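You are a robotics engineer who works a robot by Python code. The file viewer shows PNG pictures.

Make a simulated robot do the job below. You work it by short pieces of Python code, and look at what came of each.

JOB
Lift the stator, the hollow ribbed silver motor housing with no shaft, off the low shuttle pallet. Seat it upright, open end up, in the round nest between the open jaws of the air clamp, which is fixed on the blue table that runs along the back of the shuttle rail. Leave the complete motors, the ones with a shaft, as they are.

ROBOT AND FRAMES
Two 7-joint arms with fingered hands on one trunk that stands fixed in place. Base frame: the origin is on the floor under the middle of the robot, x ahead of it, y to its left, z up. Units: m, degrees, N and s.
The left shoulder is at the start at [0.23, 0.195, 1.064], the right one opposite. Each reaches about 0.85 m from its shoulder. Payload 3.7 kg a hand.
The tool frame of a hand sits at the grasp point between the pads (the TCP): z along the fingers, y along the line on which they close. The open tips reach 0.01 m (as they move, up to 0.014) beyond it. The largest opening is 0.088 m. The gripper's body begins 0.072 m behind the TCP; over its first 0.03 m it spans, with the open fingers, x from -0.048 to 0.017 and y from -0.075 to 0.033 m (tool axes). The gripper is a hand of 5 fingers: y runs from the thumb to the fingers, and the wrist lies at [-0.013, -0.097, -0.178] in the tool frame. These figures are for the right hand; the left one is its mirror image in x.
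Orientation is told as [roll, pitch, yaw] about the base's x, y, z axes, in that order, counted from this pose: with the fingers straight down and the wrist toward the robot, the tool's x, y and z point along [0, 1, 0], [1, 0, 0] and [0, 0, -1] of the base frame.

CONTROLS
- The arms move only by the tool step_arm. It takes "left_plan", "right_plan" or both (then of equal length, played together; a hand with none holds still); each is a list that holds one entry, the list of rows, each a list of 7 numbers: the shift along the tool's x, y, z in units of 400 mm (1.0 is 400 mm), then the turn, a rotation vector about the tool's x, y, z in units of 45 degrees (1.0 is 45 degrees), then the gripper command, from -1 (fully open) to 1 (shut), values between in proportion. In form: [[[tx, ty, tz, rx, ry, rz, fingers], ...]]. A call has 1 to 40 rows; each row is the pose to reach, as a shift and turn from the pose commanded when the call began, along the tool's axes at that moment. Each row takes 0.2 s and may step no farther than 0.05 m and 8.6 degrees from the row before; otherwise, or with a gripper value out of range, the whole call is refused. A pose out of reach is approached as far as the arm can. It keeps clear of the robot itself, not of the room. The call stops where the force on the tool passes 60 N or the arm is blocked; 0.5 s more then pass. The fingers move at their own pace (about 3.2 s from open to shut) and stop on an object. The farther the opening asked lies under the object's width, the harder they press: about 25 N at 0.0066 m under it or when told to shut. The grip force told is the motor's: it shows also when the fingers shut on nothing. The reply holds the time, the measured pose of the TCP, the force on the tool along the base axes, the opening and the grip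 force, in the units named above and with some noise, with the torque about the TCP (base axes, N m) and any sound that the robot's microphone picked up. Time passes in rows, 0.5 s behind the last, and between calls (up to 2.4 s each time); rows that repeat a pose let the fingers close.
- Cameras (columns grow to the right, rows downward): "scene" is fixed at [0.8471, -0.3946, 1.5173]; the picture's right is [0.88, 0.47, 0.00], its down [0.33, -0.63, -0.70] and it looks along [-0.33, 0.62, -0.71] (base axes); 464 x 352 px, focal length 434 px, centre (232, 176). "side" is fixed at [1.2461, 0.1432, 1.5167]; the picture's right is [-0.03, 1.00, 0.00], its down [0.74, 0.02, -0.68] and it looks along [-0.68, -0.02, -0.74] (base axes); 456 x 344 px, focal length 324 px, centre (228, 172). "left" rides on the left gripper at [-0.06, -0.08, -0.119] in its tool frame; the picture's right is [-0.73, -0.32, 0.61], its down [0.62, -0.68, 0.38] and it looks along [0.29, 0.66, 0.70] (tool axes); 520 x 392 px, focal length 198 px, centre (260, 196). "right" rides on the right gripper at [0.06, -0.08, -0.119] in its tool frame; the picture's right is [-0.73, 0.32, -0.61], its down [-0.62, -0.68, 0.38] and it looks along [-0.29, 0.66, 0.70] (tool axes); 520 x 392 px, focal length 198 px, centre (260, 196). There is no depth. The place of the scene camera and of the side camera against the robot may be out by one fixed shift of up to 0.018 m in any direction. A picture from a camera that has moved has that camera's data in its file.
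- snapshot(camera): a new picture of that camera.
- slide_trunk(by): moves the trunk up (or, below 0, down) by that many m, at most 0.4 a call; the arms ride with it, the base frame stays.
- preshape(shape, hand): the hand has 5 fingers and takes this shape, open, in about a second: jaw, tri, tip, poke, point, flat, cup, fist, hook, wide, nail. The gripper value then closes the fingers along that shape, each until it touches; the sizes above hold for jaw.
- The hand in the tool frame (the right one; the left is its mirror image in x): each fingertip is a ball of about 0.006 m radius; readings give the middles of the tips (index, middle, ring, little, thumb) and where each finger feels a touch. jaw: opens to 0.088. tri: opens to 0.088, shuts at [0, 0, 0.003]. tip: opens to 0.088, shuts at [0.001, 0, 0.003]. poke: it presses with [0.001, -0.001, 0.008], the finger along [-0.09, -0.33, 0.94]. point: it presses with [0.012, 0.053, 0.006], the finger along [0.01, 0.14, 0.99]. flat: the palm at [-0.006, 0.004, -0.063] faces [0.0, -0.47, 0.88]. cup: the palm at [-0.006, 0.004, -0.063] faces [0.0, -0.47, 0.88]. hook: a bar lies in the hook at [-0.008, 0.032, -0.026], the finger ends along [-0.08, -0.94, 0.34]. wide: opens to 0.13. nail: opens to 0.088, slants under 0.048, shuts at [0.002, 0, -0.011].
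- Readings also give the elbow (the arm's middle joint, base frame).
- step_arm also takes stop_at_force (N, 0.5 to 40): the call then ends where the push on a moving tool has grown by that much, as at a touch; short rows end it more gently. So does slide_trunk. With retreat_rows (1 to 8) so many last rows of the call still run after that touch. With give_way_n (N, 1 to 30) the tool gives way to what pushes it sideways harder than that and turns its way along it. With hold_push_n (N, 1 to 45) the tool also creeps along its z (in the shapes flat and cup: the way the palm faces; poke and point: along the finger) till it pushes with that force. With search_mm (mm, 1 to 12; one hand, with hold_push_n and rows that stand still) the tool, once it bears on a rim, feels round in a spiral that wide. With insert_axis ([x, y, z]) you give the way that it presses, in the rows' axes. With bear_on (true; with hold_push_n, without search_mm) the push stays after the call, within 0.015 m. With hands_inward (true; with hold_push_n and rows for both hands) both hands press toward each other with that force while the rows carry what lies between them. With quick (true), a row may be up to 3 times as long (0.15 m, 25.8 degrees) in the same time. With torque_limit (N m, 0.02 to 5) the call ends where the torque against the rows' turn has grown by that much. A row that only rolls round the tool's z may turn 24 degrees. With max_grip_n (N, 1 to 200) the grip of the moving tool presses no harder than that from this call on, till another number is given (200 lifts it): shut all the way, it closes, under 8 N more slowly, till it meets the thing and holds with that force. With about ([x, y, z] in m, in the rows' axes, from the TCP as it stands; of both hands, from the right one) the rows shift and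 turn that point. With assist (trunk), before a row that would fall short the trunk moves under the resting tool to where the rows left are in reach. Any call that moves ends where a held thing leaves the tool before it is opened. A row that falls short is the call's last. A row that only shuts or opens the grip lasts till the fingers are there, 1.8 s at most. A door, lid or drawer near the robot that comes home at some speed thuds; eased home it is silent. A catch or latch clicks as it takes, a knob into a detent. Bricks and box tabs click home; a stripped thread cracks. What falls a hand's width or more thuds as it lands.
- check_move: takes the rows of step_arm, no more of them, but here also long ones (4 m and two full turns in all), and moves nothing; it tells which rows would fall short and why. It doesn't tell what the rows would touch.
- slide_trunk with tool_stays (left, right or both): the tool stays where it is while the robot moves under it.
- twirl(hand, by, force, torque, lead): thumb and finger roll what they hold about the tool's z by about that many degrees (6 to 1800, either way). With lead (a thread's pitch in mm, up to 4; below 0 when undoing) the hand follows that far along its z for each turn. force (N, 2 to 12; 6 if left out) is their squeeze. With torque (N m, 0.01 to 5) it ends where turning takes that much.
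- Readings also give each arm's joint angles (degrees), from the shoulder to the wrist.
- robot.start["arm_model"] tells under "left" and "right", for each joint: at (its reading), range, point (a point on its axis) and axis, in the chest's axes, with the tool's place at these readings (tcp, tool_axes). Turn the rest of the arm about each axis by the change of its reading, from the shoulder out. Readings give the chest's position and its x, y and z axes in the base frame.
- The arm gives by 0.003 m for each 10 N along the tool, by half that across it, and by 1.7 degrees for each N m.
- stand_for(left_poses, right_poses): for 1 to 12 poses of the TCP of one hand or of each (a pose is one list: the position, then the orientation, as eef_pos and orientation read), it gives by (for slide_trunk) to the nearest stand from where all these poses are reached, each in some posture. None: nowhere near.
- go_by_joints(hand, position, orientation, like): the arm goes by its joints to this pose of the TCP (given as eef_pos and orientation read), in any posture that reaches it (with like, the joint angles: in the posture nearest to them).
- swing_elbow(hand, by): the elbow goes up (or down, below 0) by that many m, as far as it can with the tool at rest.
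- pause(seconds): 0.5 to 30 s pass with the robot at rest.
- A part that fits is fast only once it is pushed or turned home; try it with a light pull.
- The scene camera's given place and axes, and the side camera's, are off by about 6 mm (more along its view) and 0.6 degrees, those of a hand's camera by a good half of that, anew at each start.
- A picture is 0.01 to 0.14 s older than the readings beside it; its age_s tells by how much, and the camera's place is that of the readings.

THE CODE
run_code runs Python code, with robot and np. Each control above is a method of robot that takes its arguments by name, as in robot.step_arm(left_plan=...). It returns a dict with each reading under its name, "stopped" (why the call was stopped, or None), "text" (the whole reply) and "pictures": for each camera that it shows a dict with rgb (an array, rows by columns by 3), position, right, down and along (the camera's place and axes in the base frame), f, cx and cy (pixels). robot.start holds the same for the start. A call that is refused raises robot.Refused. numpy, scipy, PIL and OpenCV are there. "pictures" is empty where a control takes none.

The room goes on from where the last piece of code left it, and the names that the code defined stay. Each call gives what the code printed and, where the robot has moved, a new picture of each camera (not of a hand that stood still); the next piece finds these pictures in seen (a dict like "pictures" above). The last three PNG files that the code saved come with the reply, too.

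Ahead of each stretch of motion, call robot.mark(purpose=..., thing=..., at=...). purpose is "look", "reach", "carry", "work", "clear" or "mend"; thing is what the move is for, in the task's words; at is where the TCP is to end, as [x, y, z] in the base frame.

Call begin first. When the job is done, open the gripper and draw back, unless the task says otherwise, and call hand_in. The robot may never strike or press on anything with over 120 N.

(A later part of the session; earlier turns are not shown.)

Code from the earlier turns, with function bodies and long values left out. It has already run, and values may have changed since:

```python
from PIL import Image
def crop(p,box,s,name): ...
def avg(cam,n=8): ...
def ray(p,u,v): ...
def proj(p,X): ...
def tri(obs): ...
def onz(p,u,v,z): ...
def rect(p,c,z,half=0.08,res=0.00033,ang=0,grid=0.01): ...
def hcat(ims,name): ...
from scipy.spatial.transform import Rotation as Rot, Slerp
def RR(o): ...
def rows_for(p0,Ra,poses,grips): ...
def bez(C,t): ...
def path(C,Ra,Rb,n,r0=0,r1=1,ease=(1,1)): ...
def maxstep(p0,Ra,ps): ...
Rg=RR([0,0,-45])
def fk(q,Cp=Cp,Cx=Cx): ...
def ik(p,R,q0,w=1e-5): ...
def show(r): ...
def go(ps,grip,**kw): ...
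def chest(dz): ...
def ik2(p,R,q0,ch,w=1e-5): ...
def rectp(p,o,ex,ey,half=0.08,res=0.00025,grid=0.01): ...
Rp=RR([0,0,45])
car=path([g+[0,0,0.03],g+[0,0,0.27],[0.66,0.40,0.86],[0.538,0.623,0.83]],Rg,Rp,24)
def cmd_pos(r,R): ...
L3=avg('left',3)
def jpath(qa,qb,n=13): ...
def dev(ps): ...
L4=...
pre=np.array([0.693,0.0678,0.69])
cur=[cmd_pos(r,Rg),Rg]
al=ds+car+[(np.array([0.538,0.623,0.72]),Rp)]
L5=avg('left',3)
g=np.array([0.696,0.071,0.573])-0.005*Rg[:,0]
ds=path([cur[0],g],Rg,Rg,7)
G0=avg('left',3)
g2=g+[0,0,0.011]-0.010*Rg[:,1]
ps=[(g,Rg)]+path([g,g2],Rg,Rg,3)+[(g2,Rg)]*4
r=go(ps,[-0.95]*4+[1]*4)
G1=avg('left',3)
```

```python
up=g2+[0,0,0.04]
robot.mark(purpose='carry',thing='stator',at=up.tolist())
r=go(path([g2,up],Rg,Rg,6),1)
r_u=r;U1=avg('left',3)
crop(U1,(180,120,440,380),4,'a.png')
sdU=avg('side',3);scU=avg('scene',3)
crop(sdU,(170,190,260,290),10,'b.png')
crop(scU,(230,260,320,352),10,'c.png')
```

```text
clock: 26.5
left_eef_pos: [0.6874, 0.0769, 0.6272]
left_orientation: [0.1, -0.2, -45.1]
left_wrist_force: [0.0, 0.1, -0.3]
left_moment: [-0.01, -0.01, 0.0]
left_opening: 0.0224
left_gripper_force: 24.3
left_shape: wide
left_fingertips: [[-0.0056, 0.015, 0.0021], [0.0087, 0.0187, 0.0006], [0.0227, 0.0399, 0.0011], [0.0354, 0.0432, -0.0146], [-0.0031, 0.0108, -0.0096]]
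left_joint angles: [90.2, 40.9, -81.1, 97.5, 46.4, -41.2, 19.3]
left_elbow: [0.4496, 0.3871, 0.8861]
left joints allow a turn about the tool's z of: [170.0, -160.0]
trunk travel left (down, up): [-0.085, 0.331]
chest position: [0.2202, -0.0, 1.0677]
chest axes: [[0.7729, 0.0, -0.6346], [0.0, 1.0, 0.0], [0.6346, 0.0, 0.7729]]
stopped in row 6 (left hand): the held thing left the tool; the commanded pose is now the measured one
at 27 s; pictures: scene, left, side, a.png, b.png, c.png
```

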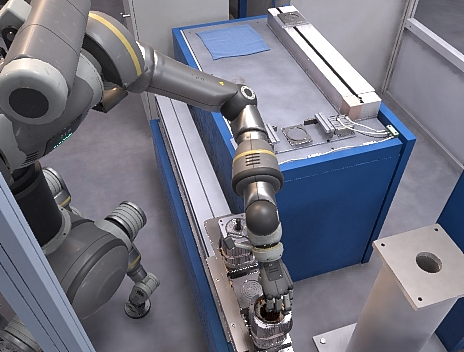

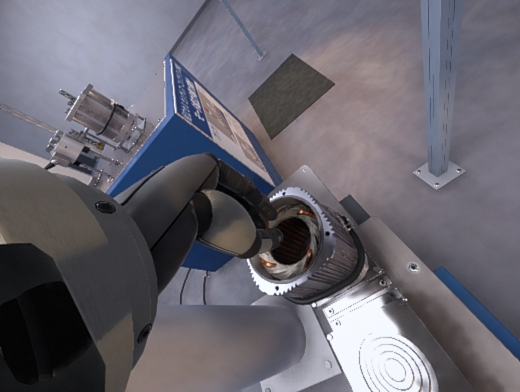

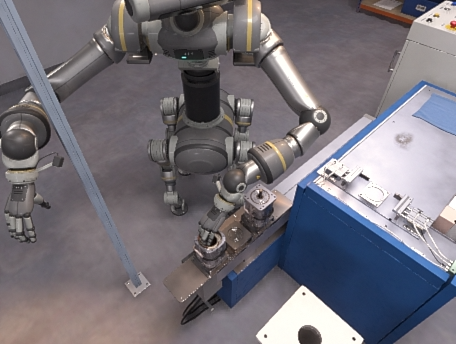

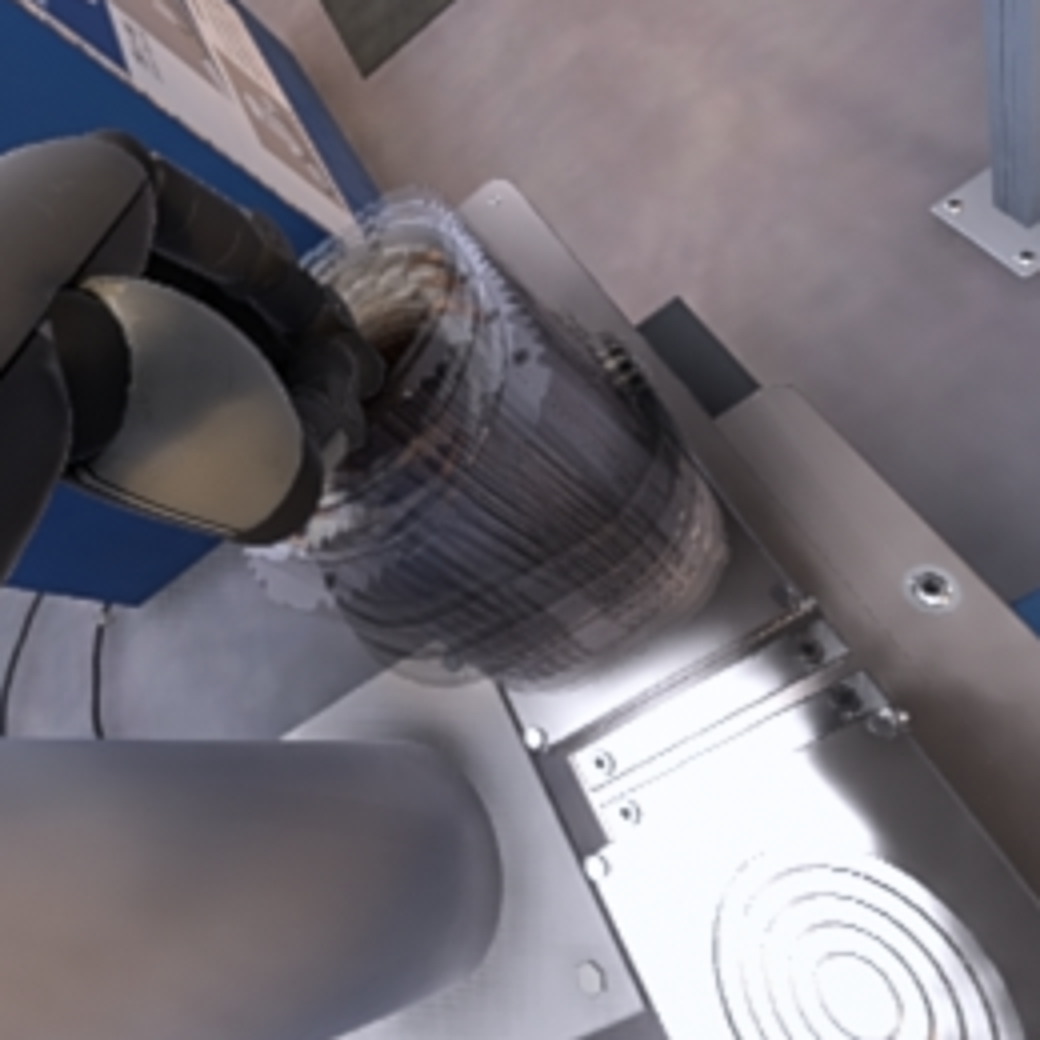

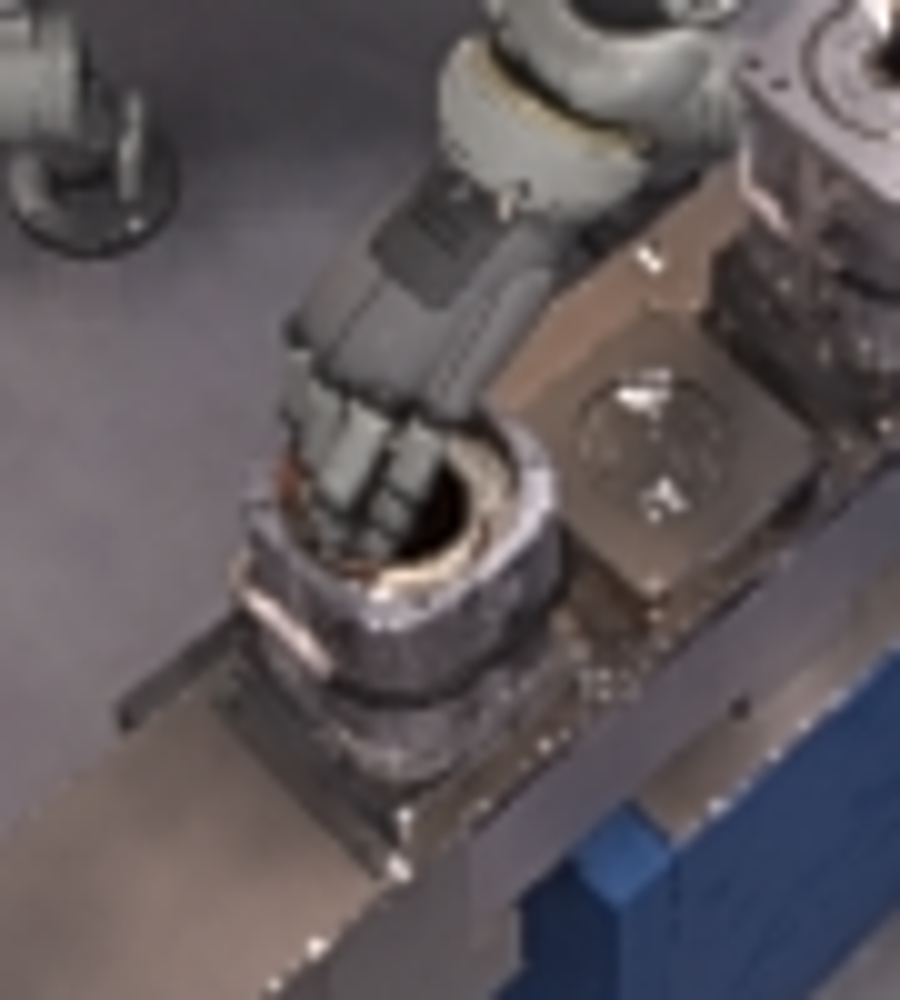

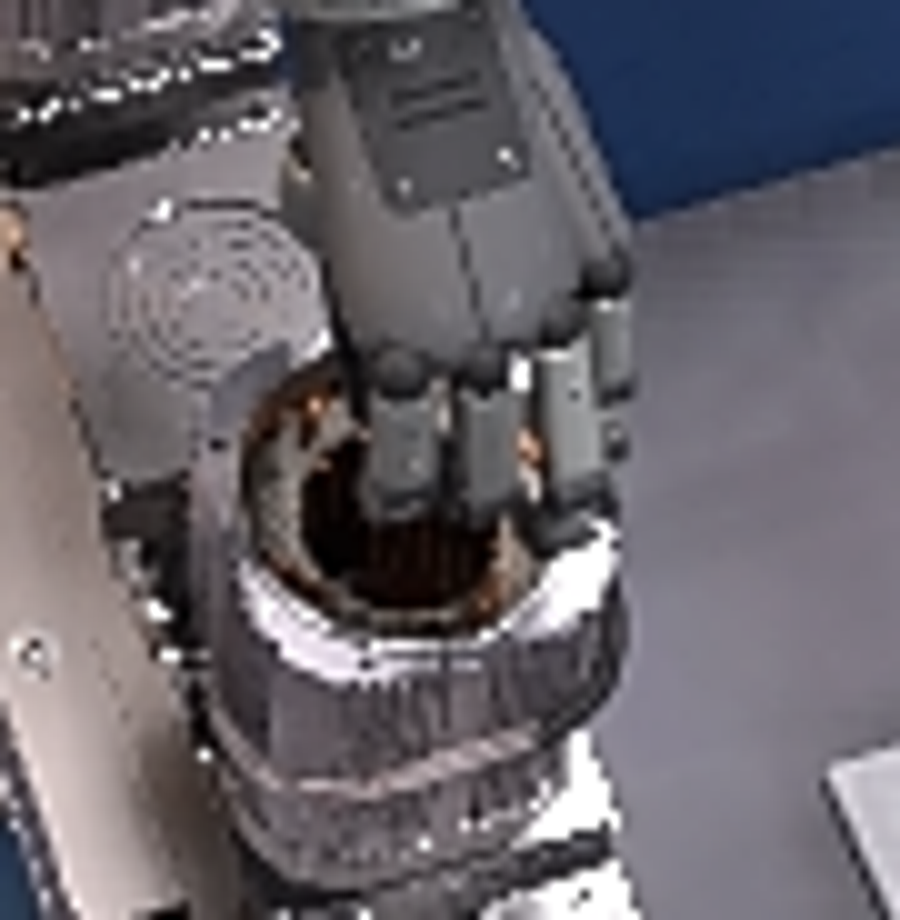

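```python
ims=[]
for i in range(3):
    U2=robot.snapshot(camera='left')['pictures']['left'];ims.append(rect(U2,(0.696,0.071),0.592,0.06,0.00024,45))
hcat(ims,'a.png')
crop(U2,(180,120,440,380),4,'b.png')
crop(avg('scene',2),(230,260,320,352),10,'c.png')
print(r_u['text'])
```

```text
clock: 26.5
left_eef_pos: [0.6874, 0.0769, 0.6272]
left_orientation: [0.1, -0.2, -45.1]
left_wrist_force: [0.0, 0.1, -0.3]
left_moment: [-0.01, -0.01, 0.0]
left_opening: 0.0224
left_gripper_force: 24.3
left_shape: wide
left_fingertips: [[-0.0056, 0.015, 0.0021], [0.0087, 0.0187, 0.0006], [0.0227, 0.0399, 0.0011], [0.0354, 0.0432, -0.0146], [-0.0031, 0.0108, -0.0096]]
left_joint angles: [90.2, 40.9, -81.1, 97.5, 46.4, -41.2, 19.3]
left_elbow: [0.4496, 0.3871, 0.8861]
right_eef_pos: [0.7927, -0.3393, 0.8196]
right_orientation: [0.0, 0.0, 0.0]
right_wrist_force: [-0.5, 0.5, -0.4]
right_moment: [0.04, 0.03, -0.01]
right_opening: 0.0874
right_gripper_force: 0.1
right_shape: jaw
right_fingertips: [[0.0049, 0.0486, 0.0024], [-0.0093, 0.0498, 0.0031], [-0.0233, 0.0508, 0.0003], [-0.0355, 0.0486, -0.0156], [0.0003, -0.0499, 0.0013]]
right_joint angles: [86.8, 52.6, -37.3, 91.7, 50.3, -71.7, 24.4]
right_elbow: [0.4126, -0.4477, 0.9287]
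left joints allow a turn about the tool's z of: [170.0, -160.0]
trunk travel left (down, up): [-0.085, 0.331]
chest position: [0.2202, -0.0, 1.0677]
chest axes: [[0.7729, 0.0, -0.6346], [0.0, 1.0, 0.0], [0.6346, 0.0, 0.7729]]
stopped in row 6 (left hand): the held thing left the tool; the commanded pose is now the measured one
at 27 s; pictures: a.png, b.png, c.png
```

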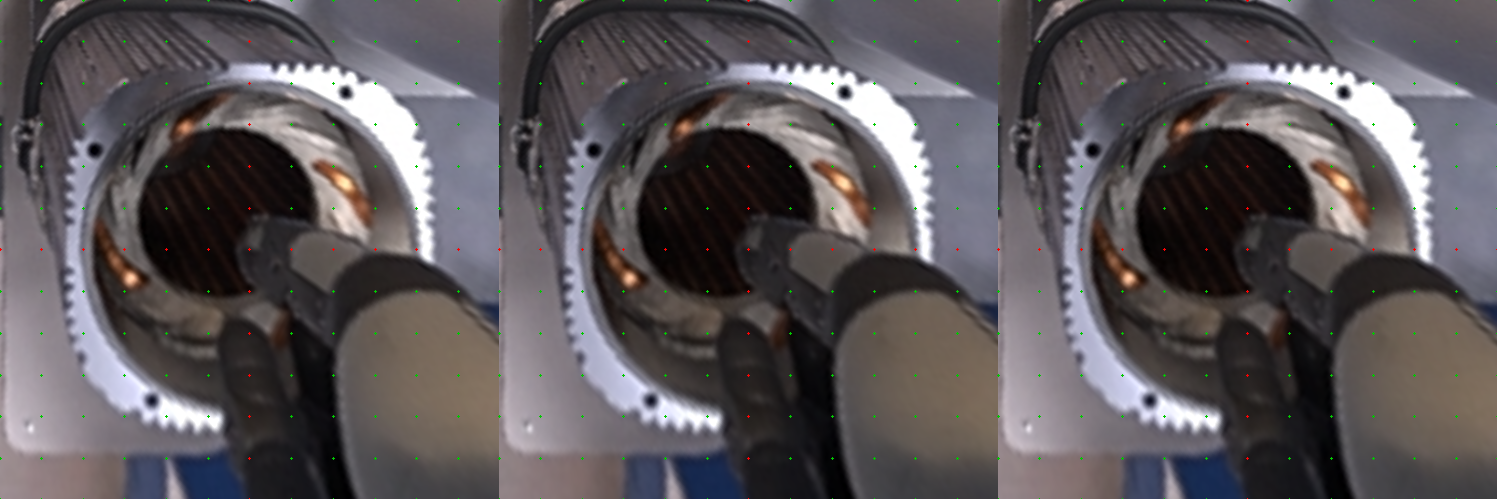

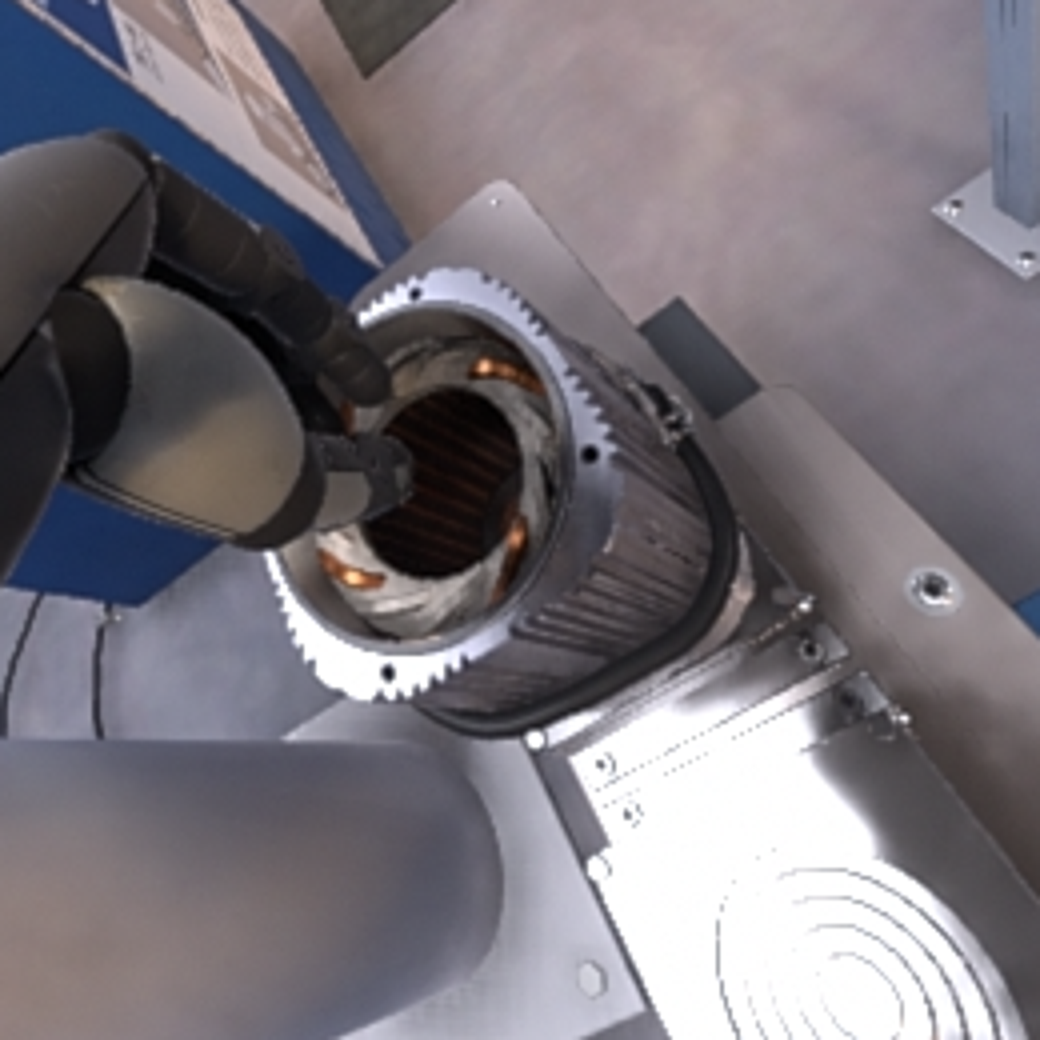

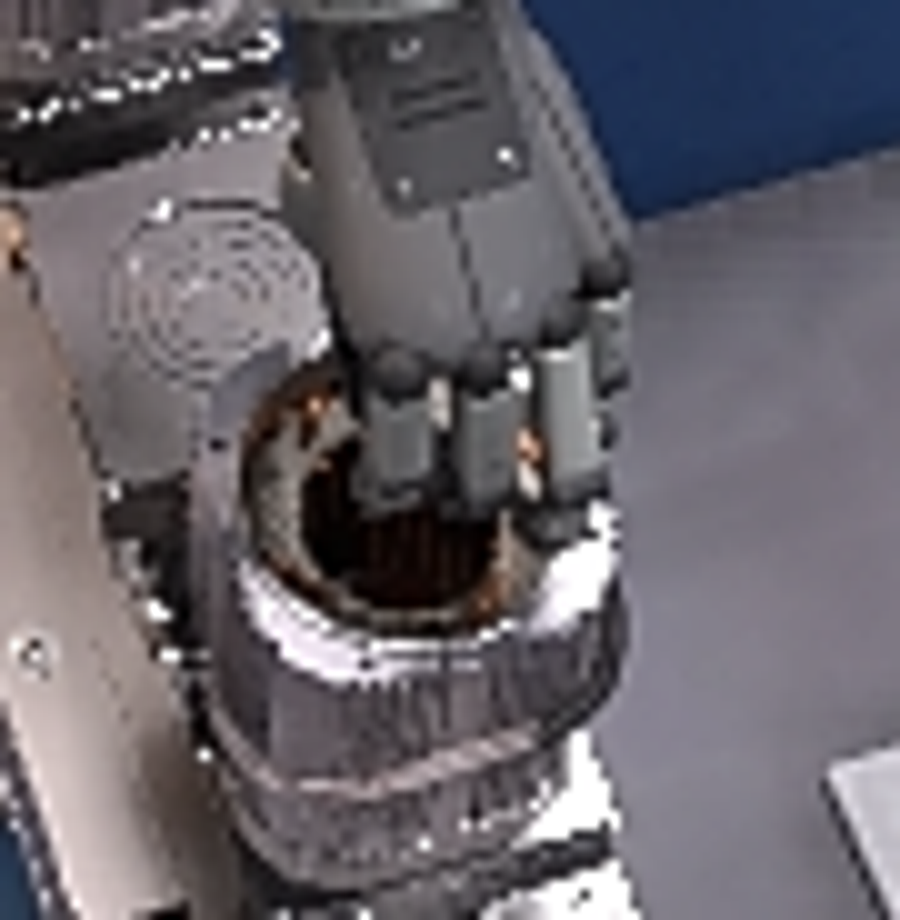

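```python
pp=r_u['pictures'];print({k:v['age_s'] for k,v in pp.items()})
if 'left' in pp: crop(pp['left'],(180,120,440,380),4,'a.png')
if 'scene' in pp: crop(pp['scene'],(230,260,320,352),10,'b.png')
if 'side' in pp: crop(pp['side'],(170,190,260,290),10,'c.png')
```

```text
{}
at 27 s; pictures: none, as the robot has not moved
```

```python
def enh(p,gam=0.6):
    q=dict(p);q['rgb']=(255*(np.asarray(p['rgb'])/255.)**gam).astype(np.uint8);return q
crop(enh(U1),(230,150,390,310),7,'a.png')
crop(enh(U2),(230,160,400,330),7,'b.png')
crop(enh(L4),(285,120,405,240),9,'c.png')
```

```text
at 27 s; pictures: a.png, b.png, c.png
```

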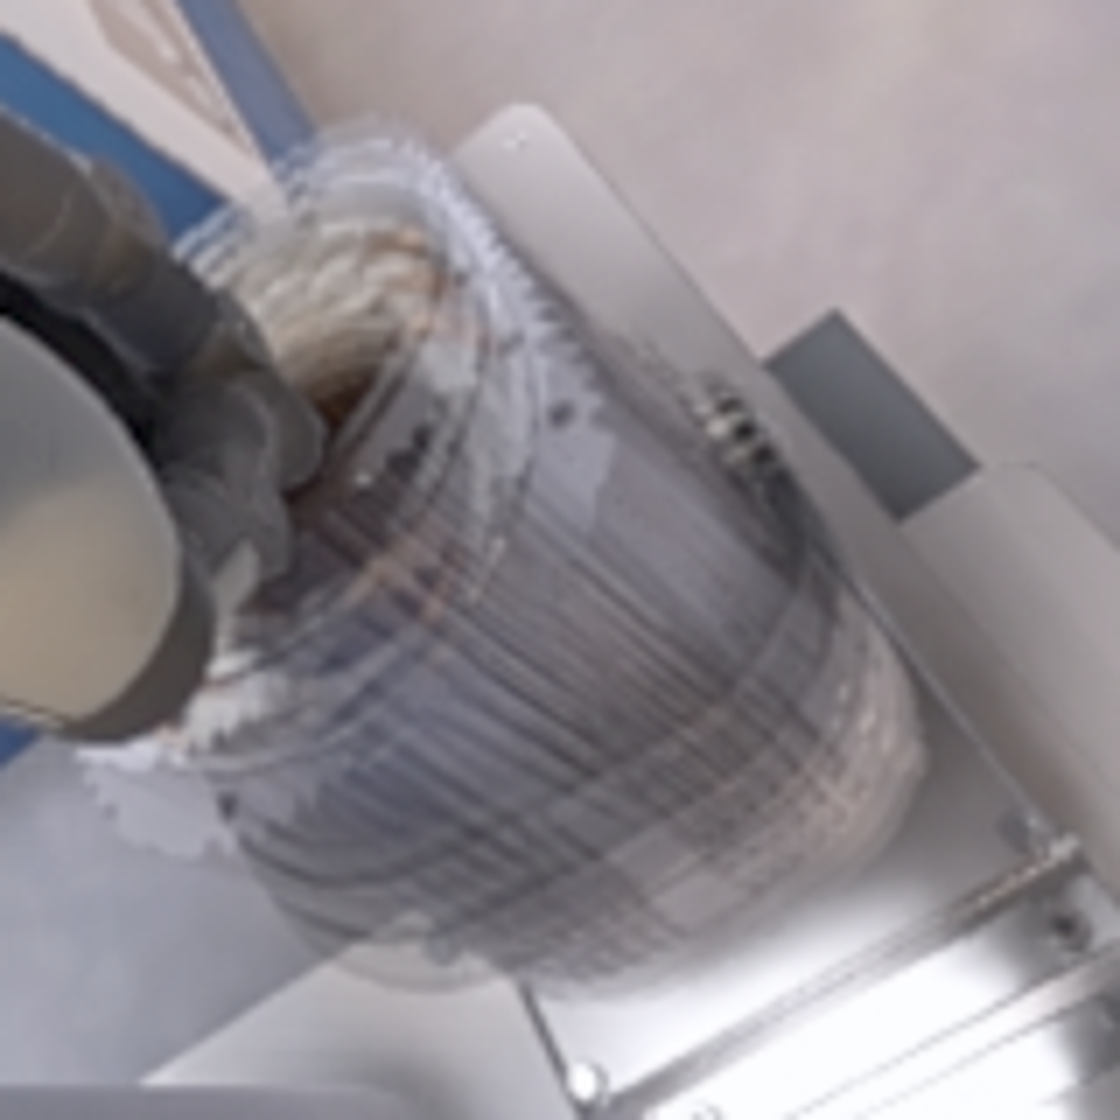

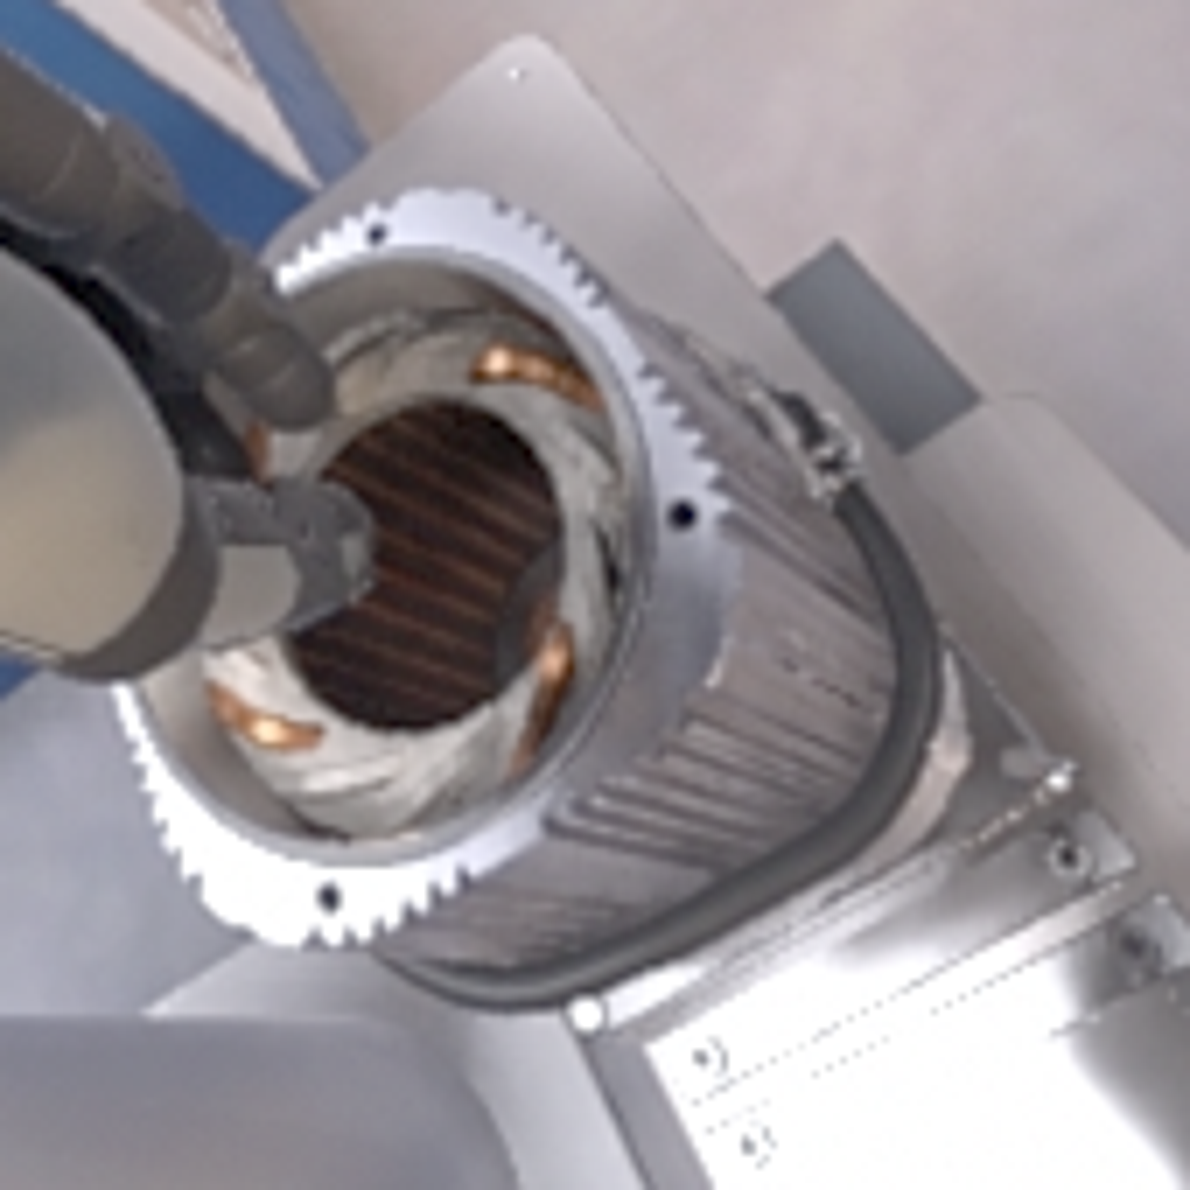

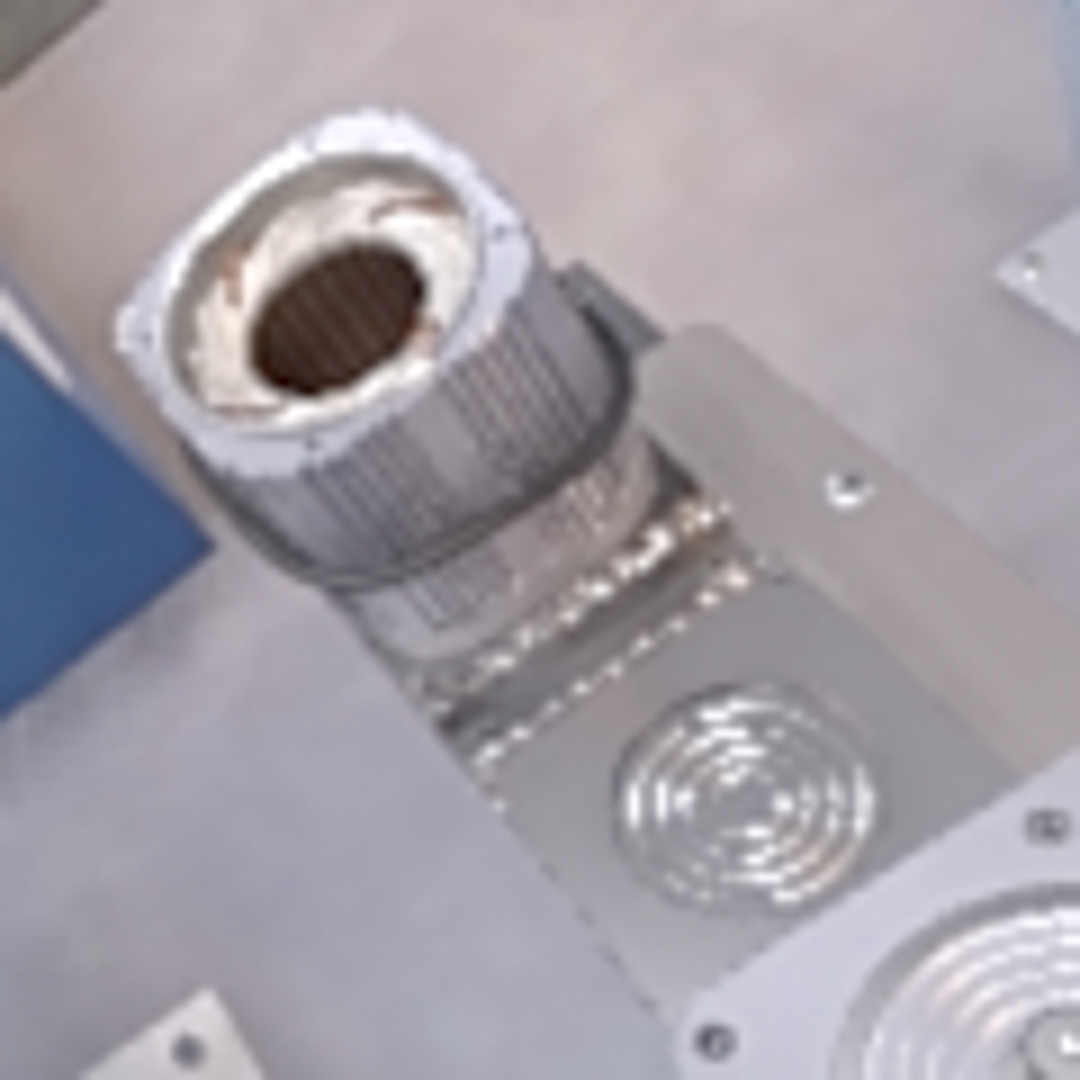

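```python
Cs=np.array([0.6853,0.0746,0.602])+0.007*Rg[:,0]+0.007*Rg[:,1]
Tt=Rot.from_euler('x',8,degrees=True).as_matrix()
Rt=Rg@Tt
g3=Cs-Rt@np.array([0.004,0.005,-0.0215]);print(Cs,g3)
robot.mark(purpose='mend',thing='stator',at=g3.tolist())
top=np.array([g3[0],g3[1],0.628])
ps=[(cur[0],cur[1])]+path([cur[0],top],cur[1],Rt,6)
r=go(ps,-0.95)
if r['left_opening']>0.12:
    r=go(path([top,g3],Rt,Rt,5)+[(g3,Rt)]*3,[-0.95]*5+[1]*3)
r_g=r;G2=avg('left',3)
crop(enh(G2),(180,120,440,380),4,'a.png')
crop(robot.snapshot(camera='side')['pictures']['side'],(170,190,260,290),10,'b.png')
crop(robot.snapshot(camera='scene')['pictures']['scene'],(230,260,320,352),10,'c.png')
```

```text
[0.6952 0.0746 0.602 ] [0.6868 0.0774 0.5814]
clock: 30.9
left_eef_pos: [0.6868, 0.0755, 0.6275]
left_orientation: [-0.1, 7.9, -45.2]
left_wrist_force: [-0.8, -0.5, -0.2]
left_moment: [0.03, 0.01, -0.02]
left_opening: 0.1266
left_gripper_force: 0.1
left_shape: wide
left_fingertips: [[-0.0055, 0.0694, -0.0111], [0.0102, 0.0693, -0.0099], [0.0233, 0.0688, -0.0125], [0.0377, 0.0635, -0.0287], [-0.0002, -0.069, -0.0114]]
left_joint angles: [94.0, 37.7, -82.6, 94.8, 52.4, -49.8, 17.1]
left_elbow: [0.4657, 0.3748, 0.895]
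left joints allow a turn about the tool's z of: [160.0, -170.0]
trunk travel left (down, up): [-0.085, 0.331]
chest position: [0.2202, 0.0007, 1.067]
chest axes: [[0.7721, 0.0001, -0.6355], [0.0, 1.0, 0.0001], [0.6355, 0.0, 0.7721]]
clock: 34.6
left_eef_pos: [0.6873, 0.0758, 0.5831]
left_orientation: [0.0, 7.8, -45.2]
left_wrist_force: [3.7, -1.0, 2.1]
left_mean force: [2.47, -1.19, 2.73]
left_moment: [0.04, 0.03, -0.11]
left_opening: 0.096
left_gripper_force: 7.0
left_shape: wide
left_fingertips: [[-0.0051, 0.0549, -0.0017], [0.01, 0.0529, 0.0026], [0.024, 0.0527, 0.0], [0.0373, 0.0484, -0.0168], [-0.0001, -0.0493, 0.0013]]
left_touch: [[-0.0068, 0.0457, -0.0247], [0.0092, 0.0492, 0.0031], [0.0232, 0.0469, -0.0007], [0.0347, 0.0392, -0.0234], [-0.0007, -0.0422, -0.0136]]
left_joint angles: [90.4, 34.9, -83.2, 87.9, 51.0, -44.8, 14.3]
left_elbow: [0.4631, 0.3633, 0.8766]
left joints allow a turn about the tool's z of: [100.0, -170.0]
trunk travel left (down, up): [-0.085, 0.331]
chest position: [0.22, 0.0006, 1.0671]
chest axes: [[0.7723, 0.0001, -0.6353], [0.0, 1.0, 0.0001], [0.6353, -0.0001, 0.7723]]
at 35 s; pictures: scene, left, side, a.png, b.png, c.png
```

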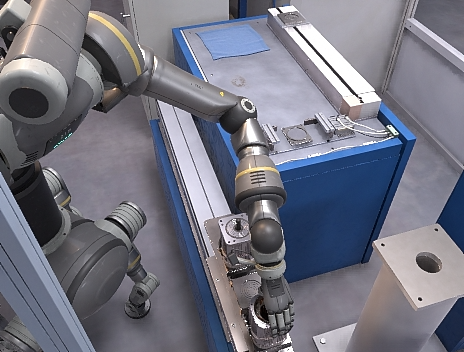

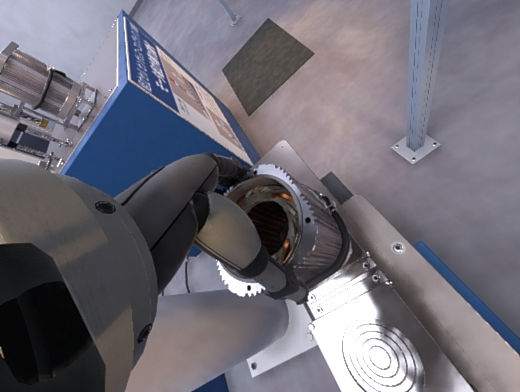

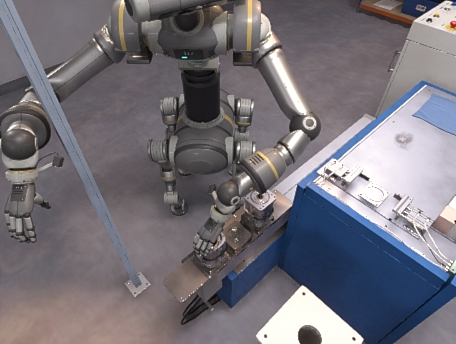

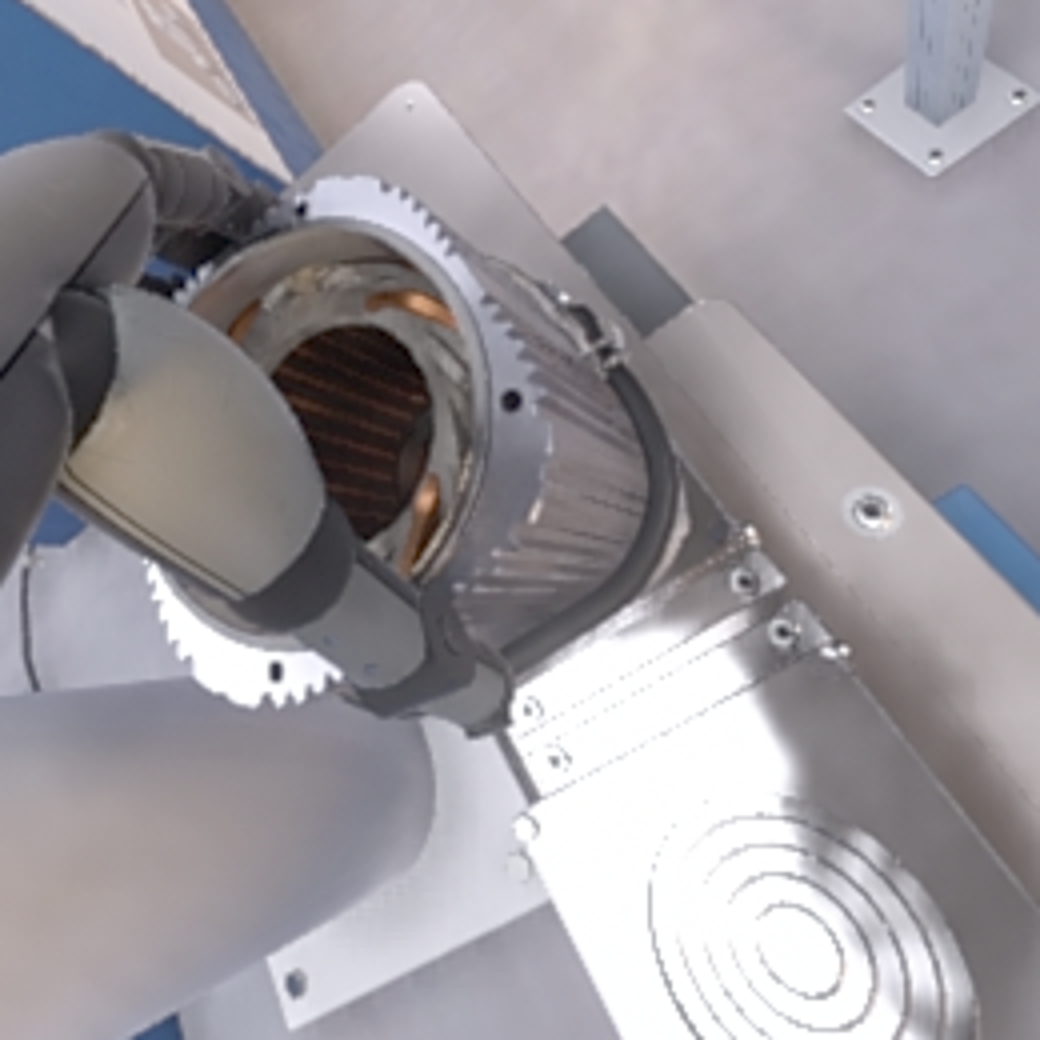

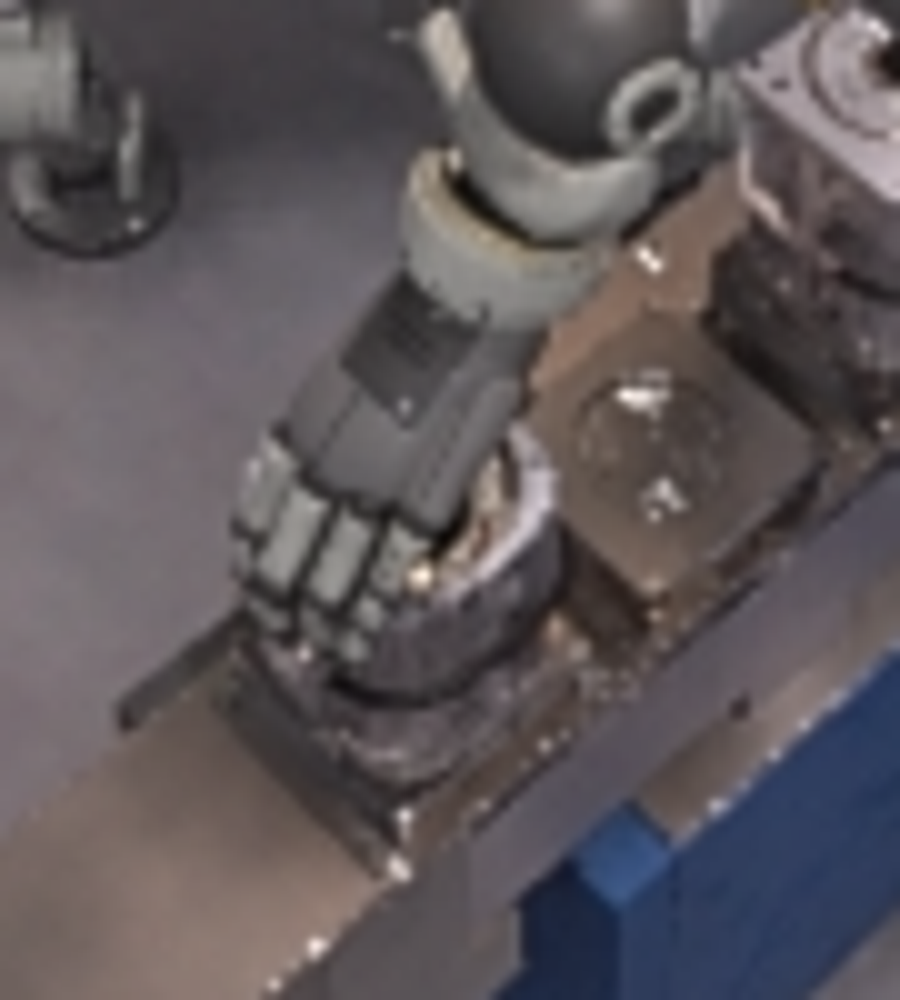

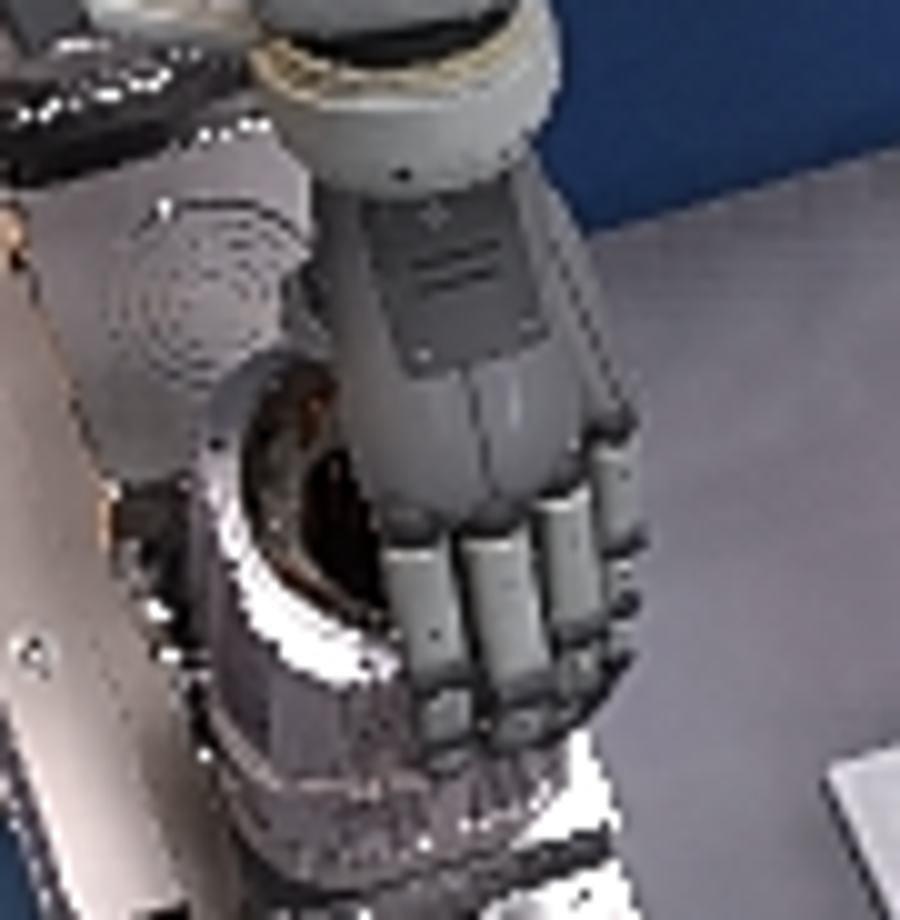

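```python
r=robot.pause(seconds=0.5);show(r)
```

```text
clock: 35.1
left_eef_pos: [0.6879, 0.0759, 0.584]
left_orientation: [0.0, 7.9, -45.3]
left_wrist_force: [2.9, -1.1, 4.1]
left_mean force: [2.54, -1.28, 3.34]
left_moment: [0.09, 0.15, -0.09]
left_opening: 0.0935
left_gripper_force: 9.8
left_shape: wide
left_fingertips: [[-0.0051, 0.0549, -0.0017], [0.0098, 0.053, 0.0023], [0.0228, 0.0531, 0.0], [0.0362, 0.0467, -0.0158], [-0.0004, -0.0503, 0.0004]]
left_touch: [[-0.0077, 0.045, -0.024], [0.0093, 0.0487, 0.0032], [0.0222, 0.0475, 0.0007], [0.0353, 0.0396, -0.0235], [-0.0009, -0.0423, -0.0117]]
left_joint angles: [90.5, 34.9, -83.2, 87.9, 51.1, -44.9, 14.3]
left_elbow: [0.4634, 0.3628, 0.8744]
trunk travel left (down, up): [-0.085, 0.331]
chest position: [0.2198, 0.0006, 1.0672]
chest axes: [[0.7725, 0.0001, -0.635], [0.0, 1.0, 0.0001], [0.635, -0.0001, 0.7725]]
at 35 s; pictures: scene, side
```

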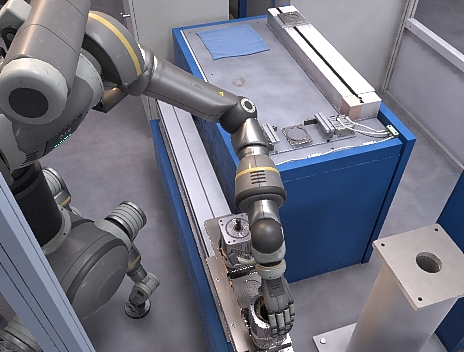

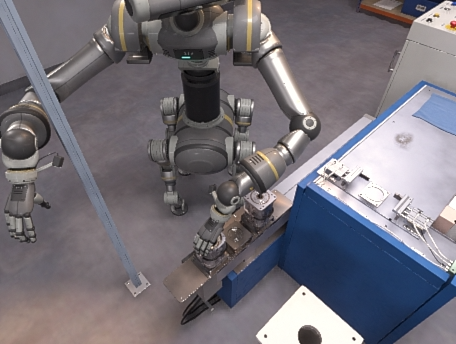

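```python
r=robot.pause(seconds=1.0);show(r)
```

```text
clock: 36.1
left_eef_pos: [0.6877, 0.0759, 0.5838]
left_orientation: [-0.1, 7.9, -45.3]
left_wrist_force: [1.0, -0.3, 4.0]
left_mean force: [1.34, -0.48, 3.77]
left_moment: [0.02, 0.05, -0.08]
left_opening: 0.0952
left_gripper_force: 16.5
left_shape: wide
left_fingertips: [[-0.005, 0.054, -0.0018], [0.0098, 0.053, 0.0023], [0.0242, 0.0517, -0.001], [0.0359, 0.0503, -0.0165], [0.0003, -0.0484, 0.0022]]
left_touch: [[-0.007, 0.0457, -0.0254], [0.0097, 0.0484, 0.0033], [0.0229, 0.0486, -0.0003], -, [-0.001, -0.0419, -0.0134]]
left_joint angles: [90.4, 35.0, -83.3, 87.9, 51.2, -44.9, 14.2]
left_elbow: [0.4641, 0.3597, 0.8758]
trunk travel left (down, up): [-0.085, 0.331]
chest position: [0.2199, 0.0007, 1.0671]
chest axes: [[0.7724, 0.0, -0.6352], [0.0, 1.0, 0.0001], [0.6352, 0.0, 0.7724]]
at 36 s; pictures: scene, side
```

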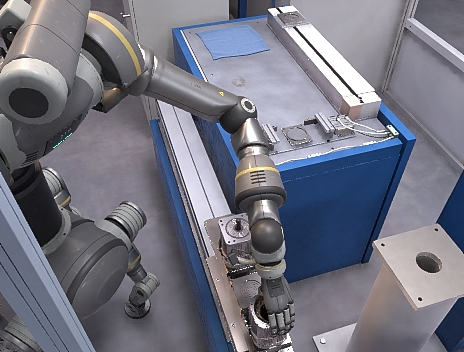

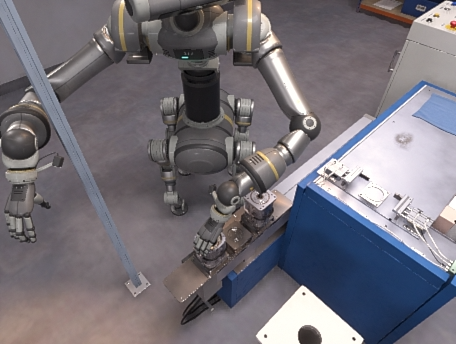

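```python
def brief(r):
    print('\n'.join(l for l in r['text'].split('\n') if not l.startswith(('right_','chest','trunk','left_shape','left_elbow','left joints','left_joint'))));print()
r=robot.pause(seconds=1.5);brief(r)
show=brief
if r['left_gripper_force']>22:
    r_g=r;G2=avg('left',2)
    up=g3+[0,0,0.005]
    robot.mark(purpose='carry',thing='stator',at=(g3+[0,0,0.04]).tolist())
    r=go(path([g3,up],Rt,Rt,3),1)
```

```text
clock: 37.6
left_eef_pos: [0.6877, 0.0759, 0.5842]
left_orientation: [0.0, 7.8, -45.3]
left_wrist_force: [1.5, 0.3, 4.2]
left_mean force: [1.01, -0.23, 4.26]
left_moment: [0.0, 0.03, -0.09]
left_opening: 0.0873
left_gripper_force: 24.9
left_fingertips: [[-0.005, 0.0529, -0.0008], [0.0086, 0.0519, 0.0031], [0.0239, 0.0506, 0.0006], [0.0365, 0.048, -0.0162], [-0.0005, -0.0471, 0.002]]
left_touch: [[-0.0056, 0.0449, -0.0245], [0.0087, 0.049, 0.003], [0.0225, 0.0484, 0.0], -, [-0.0014, -0.0419, -0.0115]]

clock: 38.5
left_eef_pos: [0.6885, 0.0769, 0.5844]
left_orientation: [-0.1, 8.0, -45.2]
left_wrist_force: [2.6, -2.0, -4.5]
left_moment: [0.0, -0.01, -0.03]
left_opening: 0.0876
left_gripper_force: 25.3
left_fingertips: [[-0.005, 0.0529, -0.0008], [0.0098, 0.0528, 0.0036], [0.0239, 0.0506, 0.0006], [0.0359, 0.0486, -0.0172], [-0.0005, -0.0471, 0.002]]
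left_touch: [[-0.0059, 0.0465, -0.0246], [0.0098, 0.0488, 0.0036], [0.0225, 0.0476, -0.0001], -, [-0.0004, -0.0405, -0.0124]]
at 39 s; pictures: scene, left, side
```

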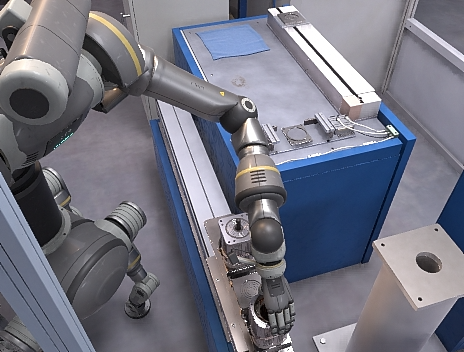

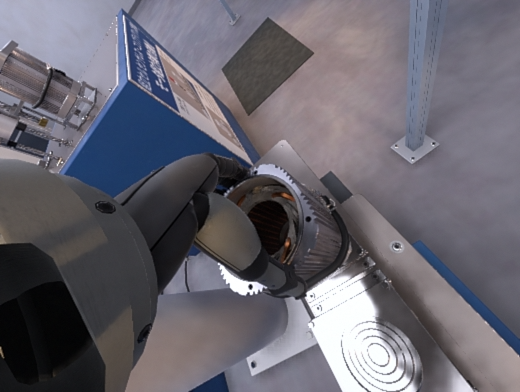

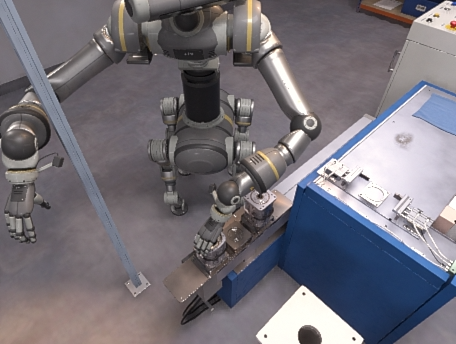

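```python
def tz(r):
    T=r.get('left_touch');print(T)
    return T
for dz in (0.010,0.015):
    r=go(path([cur[0],g3+[0,0,dz]],Rt,Rt,3),1)
    T=r.get('left_touch')
    try:
        if T[4][2]>-0.009 or T[0][2]>-0.020: break
    except Exception as e: break
G3=avg('left',2)
hcat([Image.fromarray(enh(x)['rgb']).crop((200,140,420,360)).resize((770,770),Image.BICUBIC) for x in (G2,G3)],'a.png')
```

```text
clock: 39.6
left_eef_pos: [0.6884, 0.0769, 0.5888]
left_orientation: [-0.2, 8.0, -45.1]
left_wrist_force: [2.2, -0.1, -7.4]
left_moment: [-0.02, 0.05, 0.0]
left_opening: 0.0871
left_gripper_force: 24.8
left_fingertips: [[-0.0044, 0.0521, -0.0011], [0.01, 0.0519, 0.0033], [0.0237, 0.0499, 0.0012], [0.0359, 0.0486, -0.0172], [-0.0005, -0.0471, 0.002]]
left_touch: [[-0.0048, 0.0486, -0.0006], [0.0099, 0.0479, 0.0037], [0.0227, 0.047, 0.0007], -, [-0.001, -0.0421, -0.0056]]
at 40 s; pictures: scene, left, side, a.png
```

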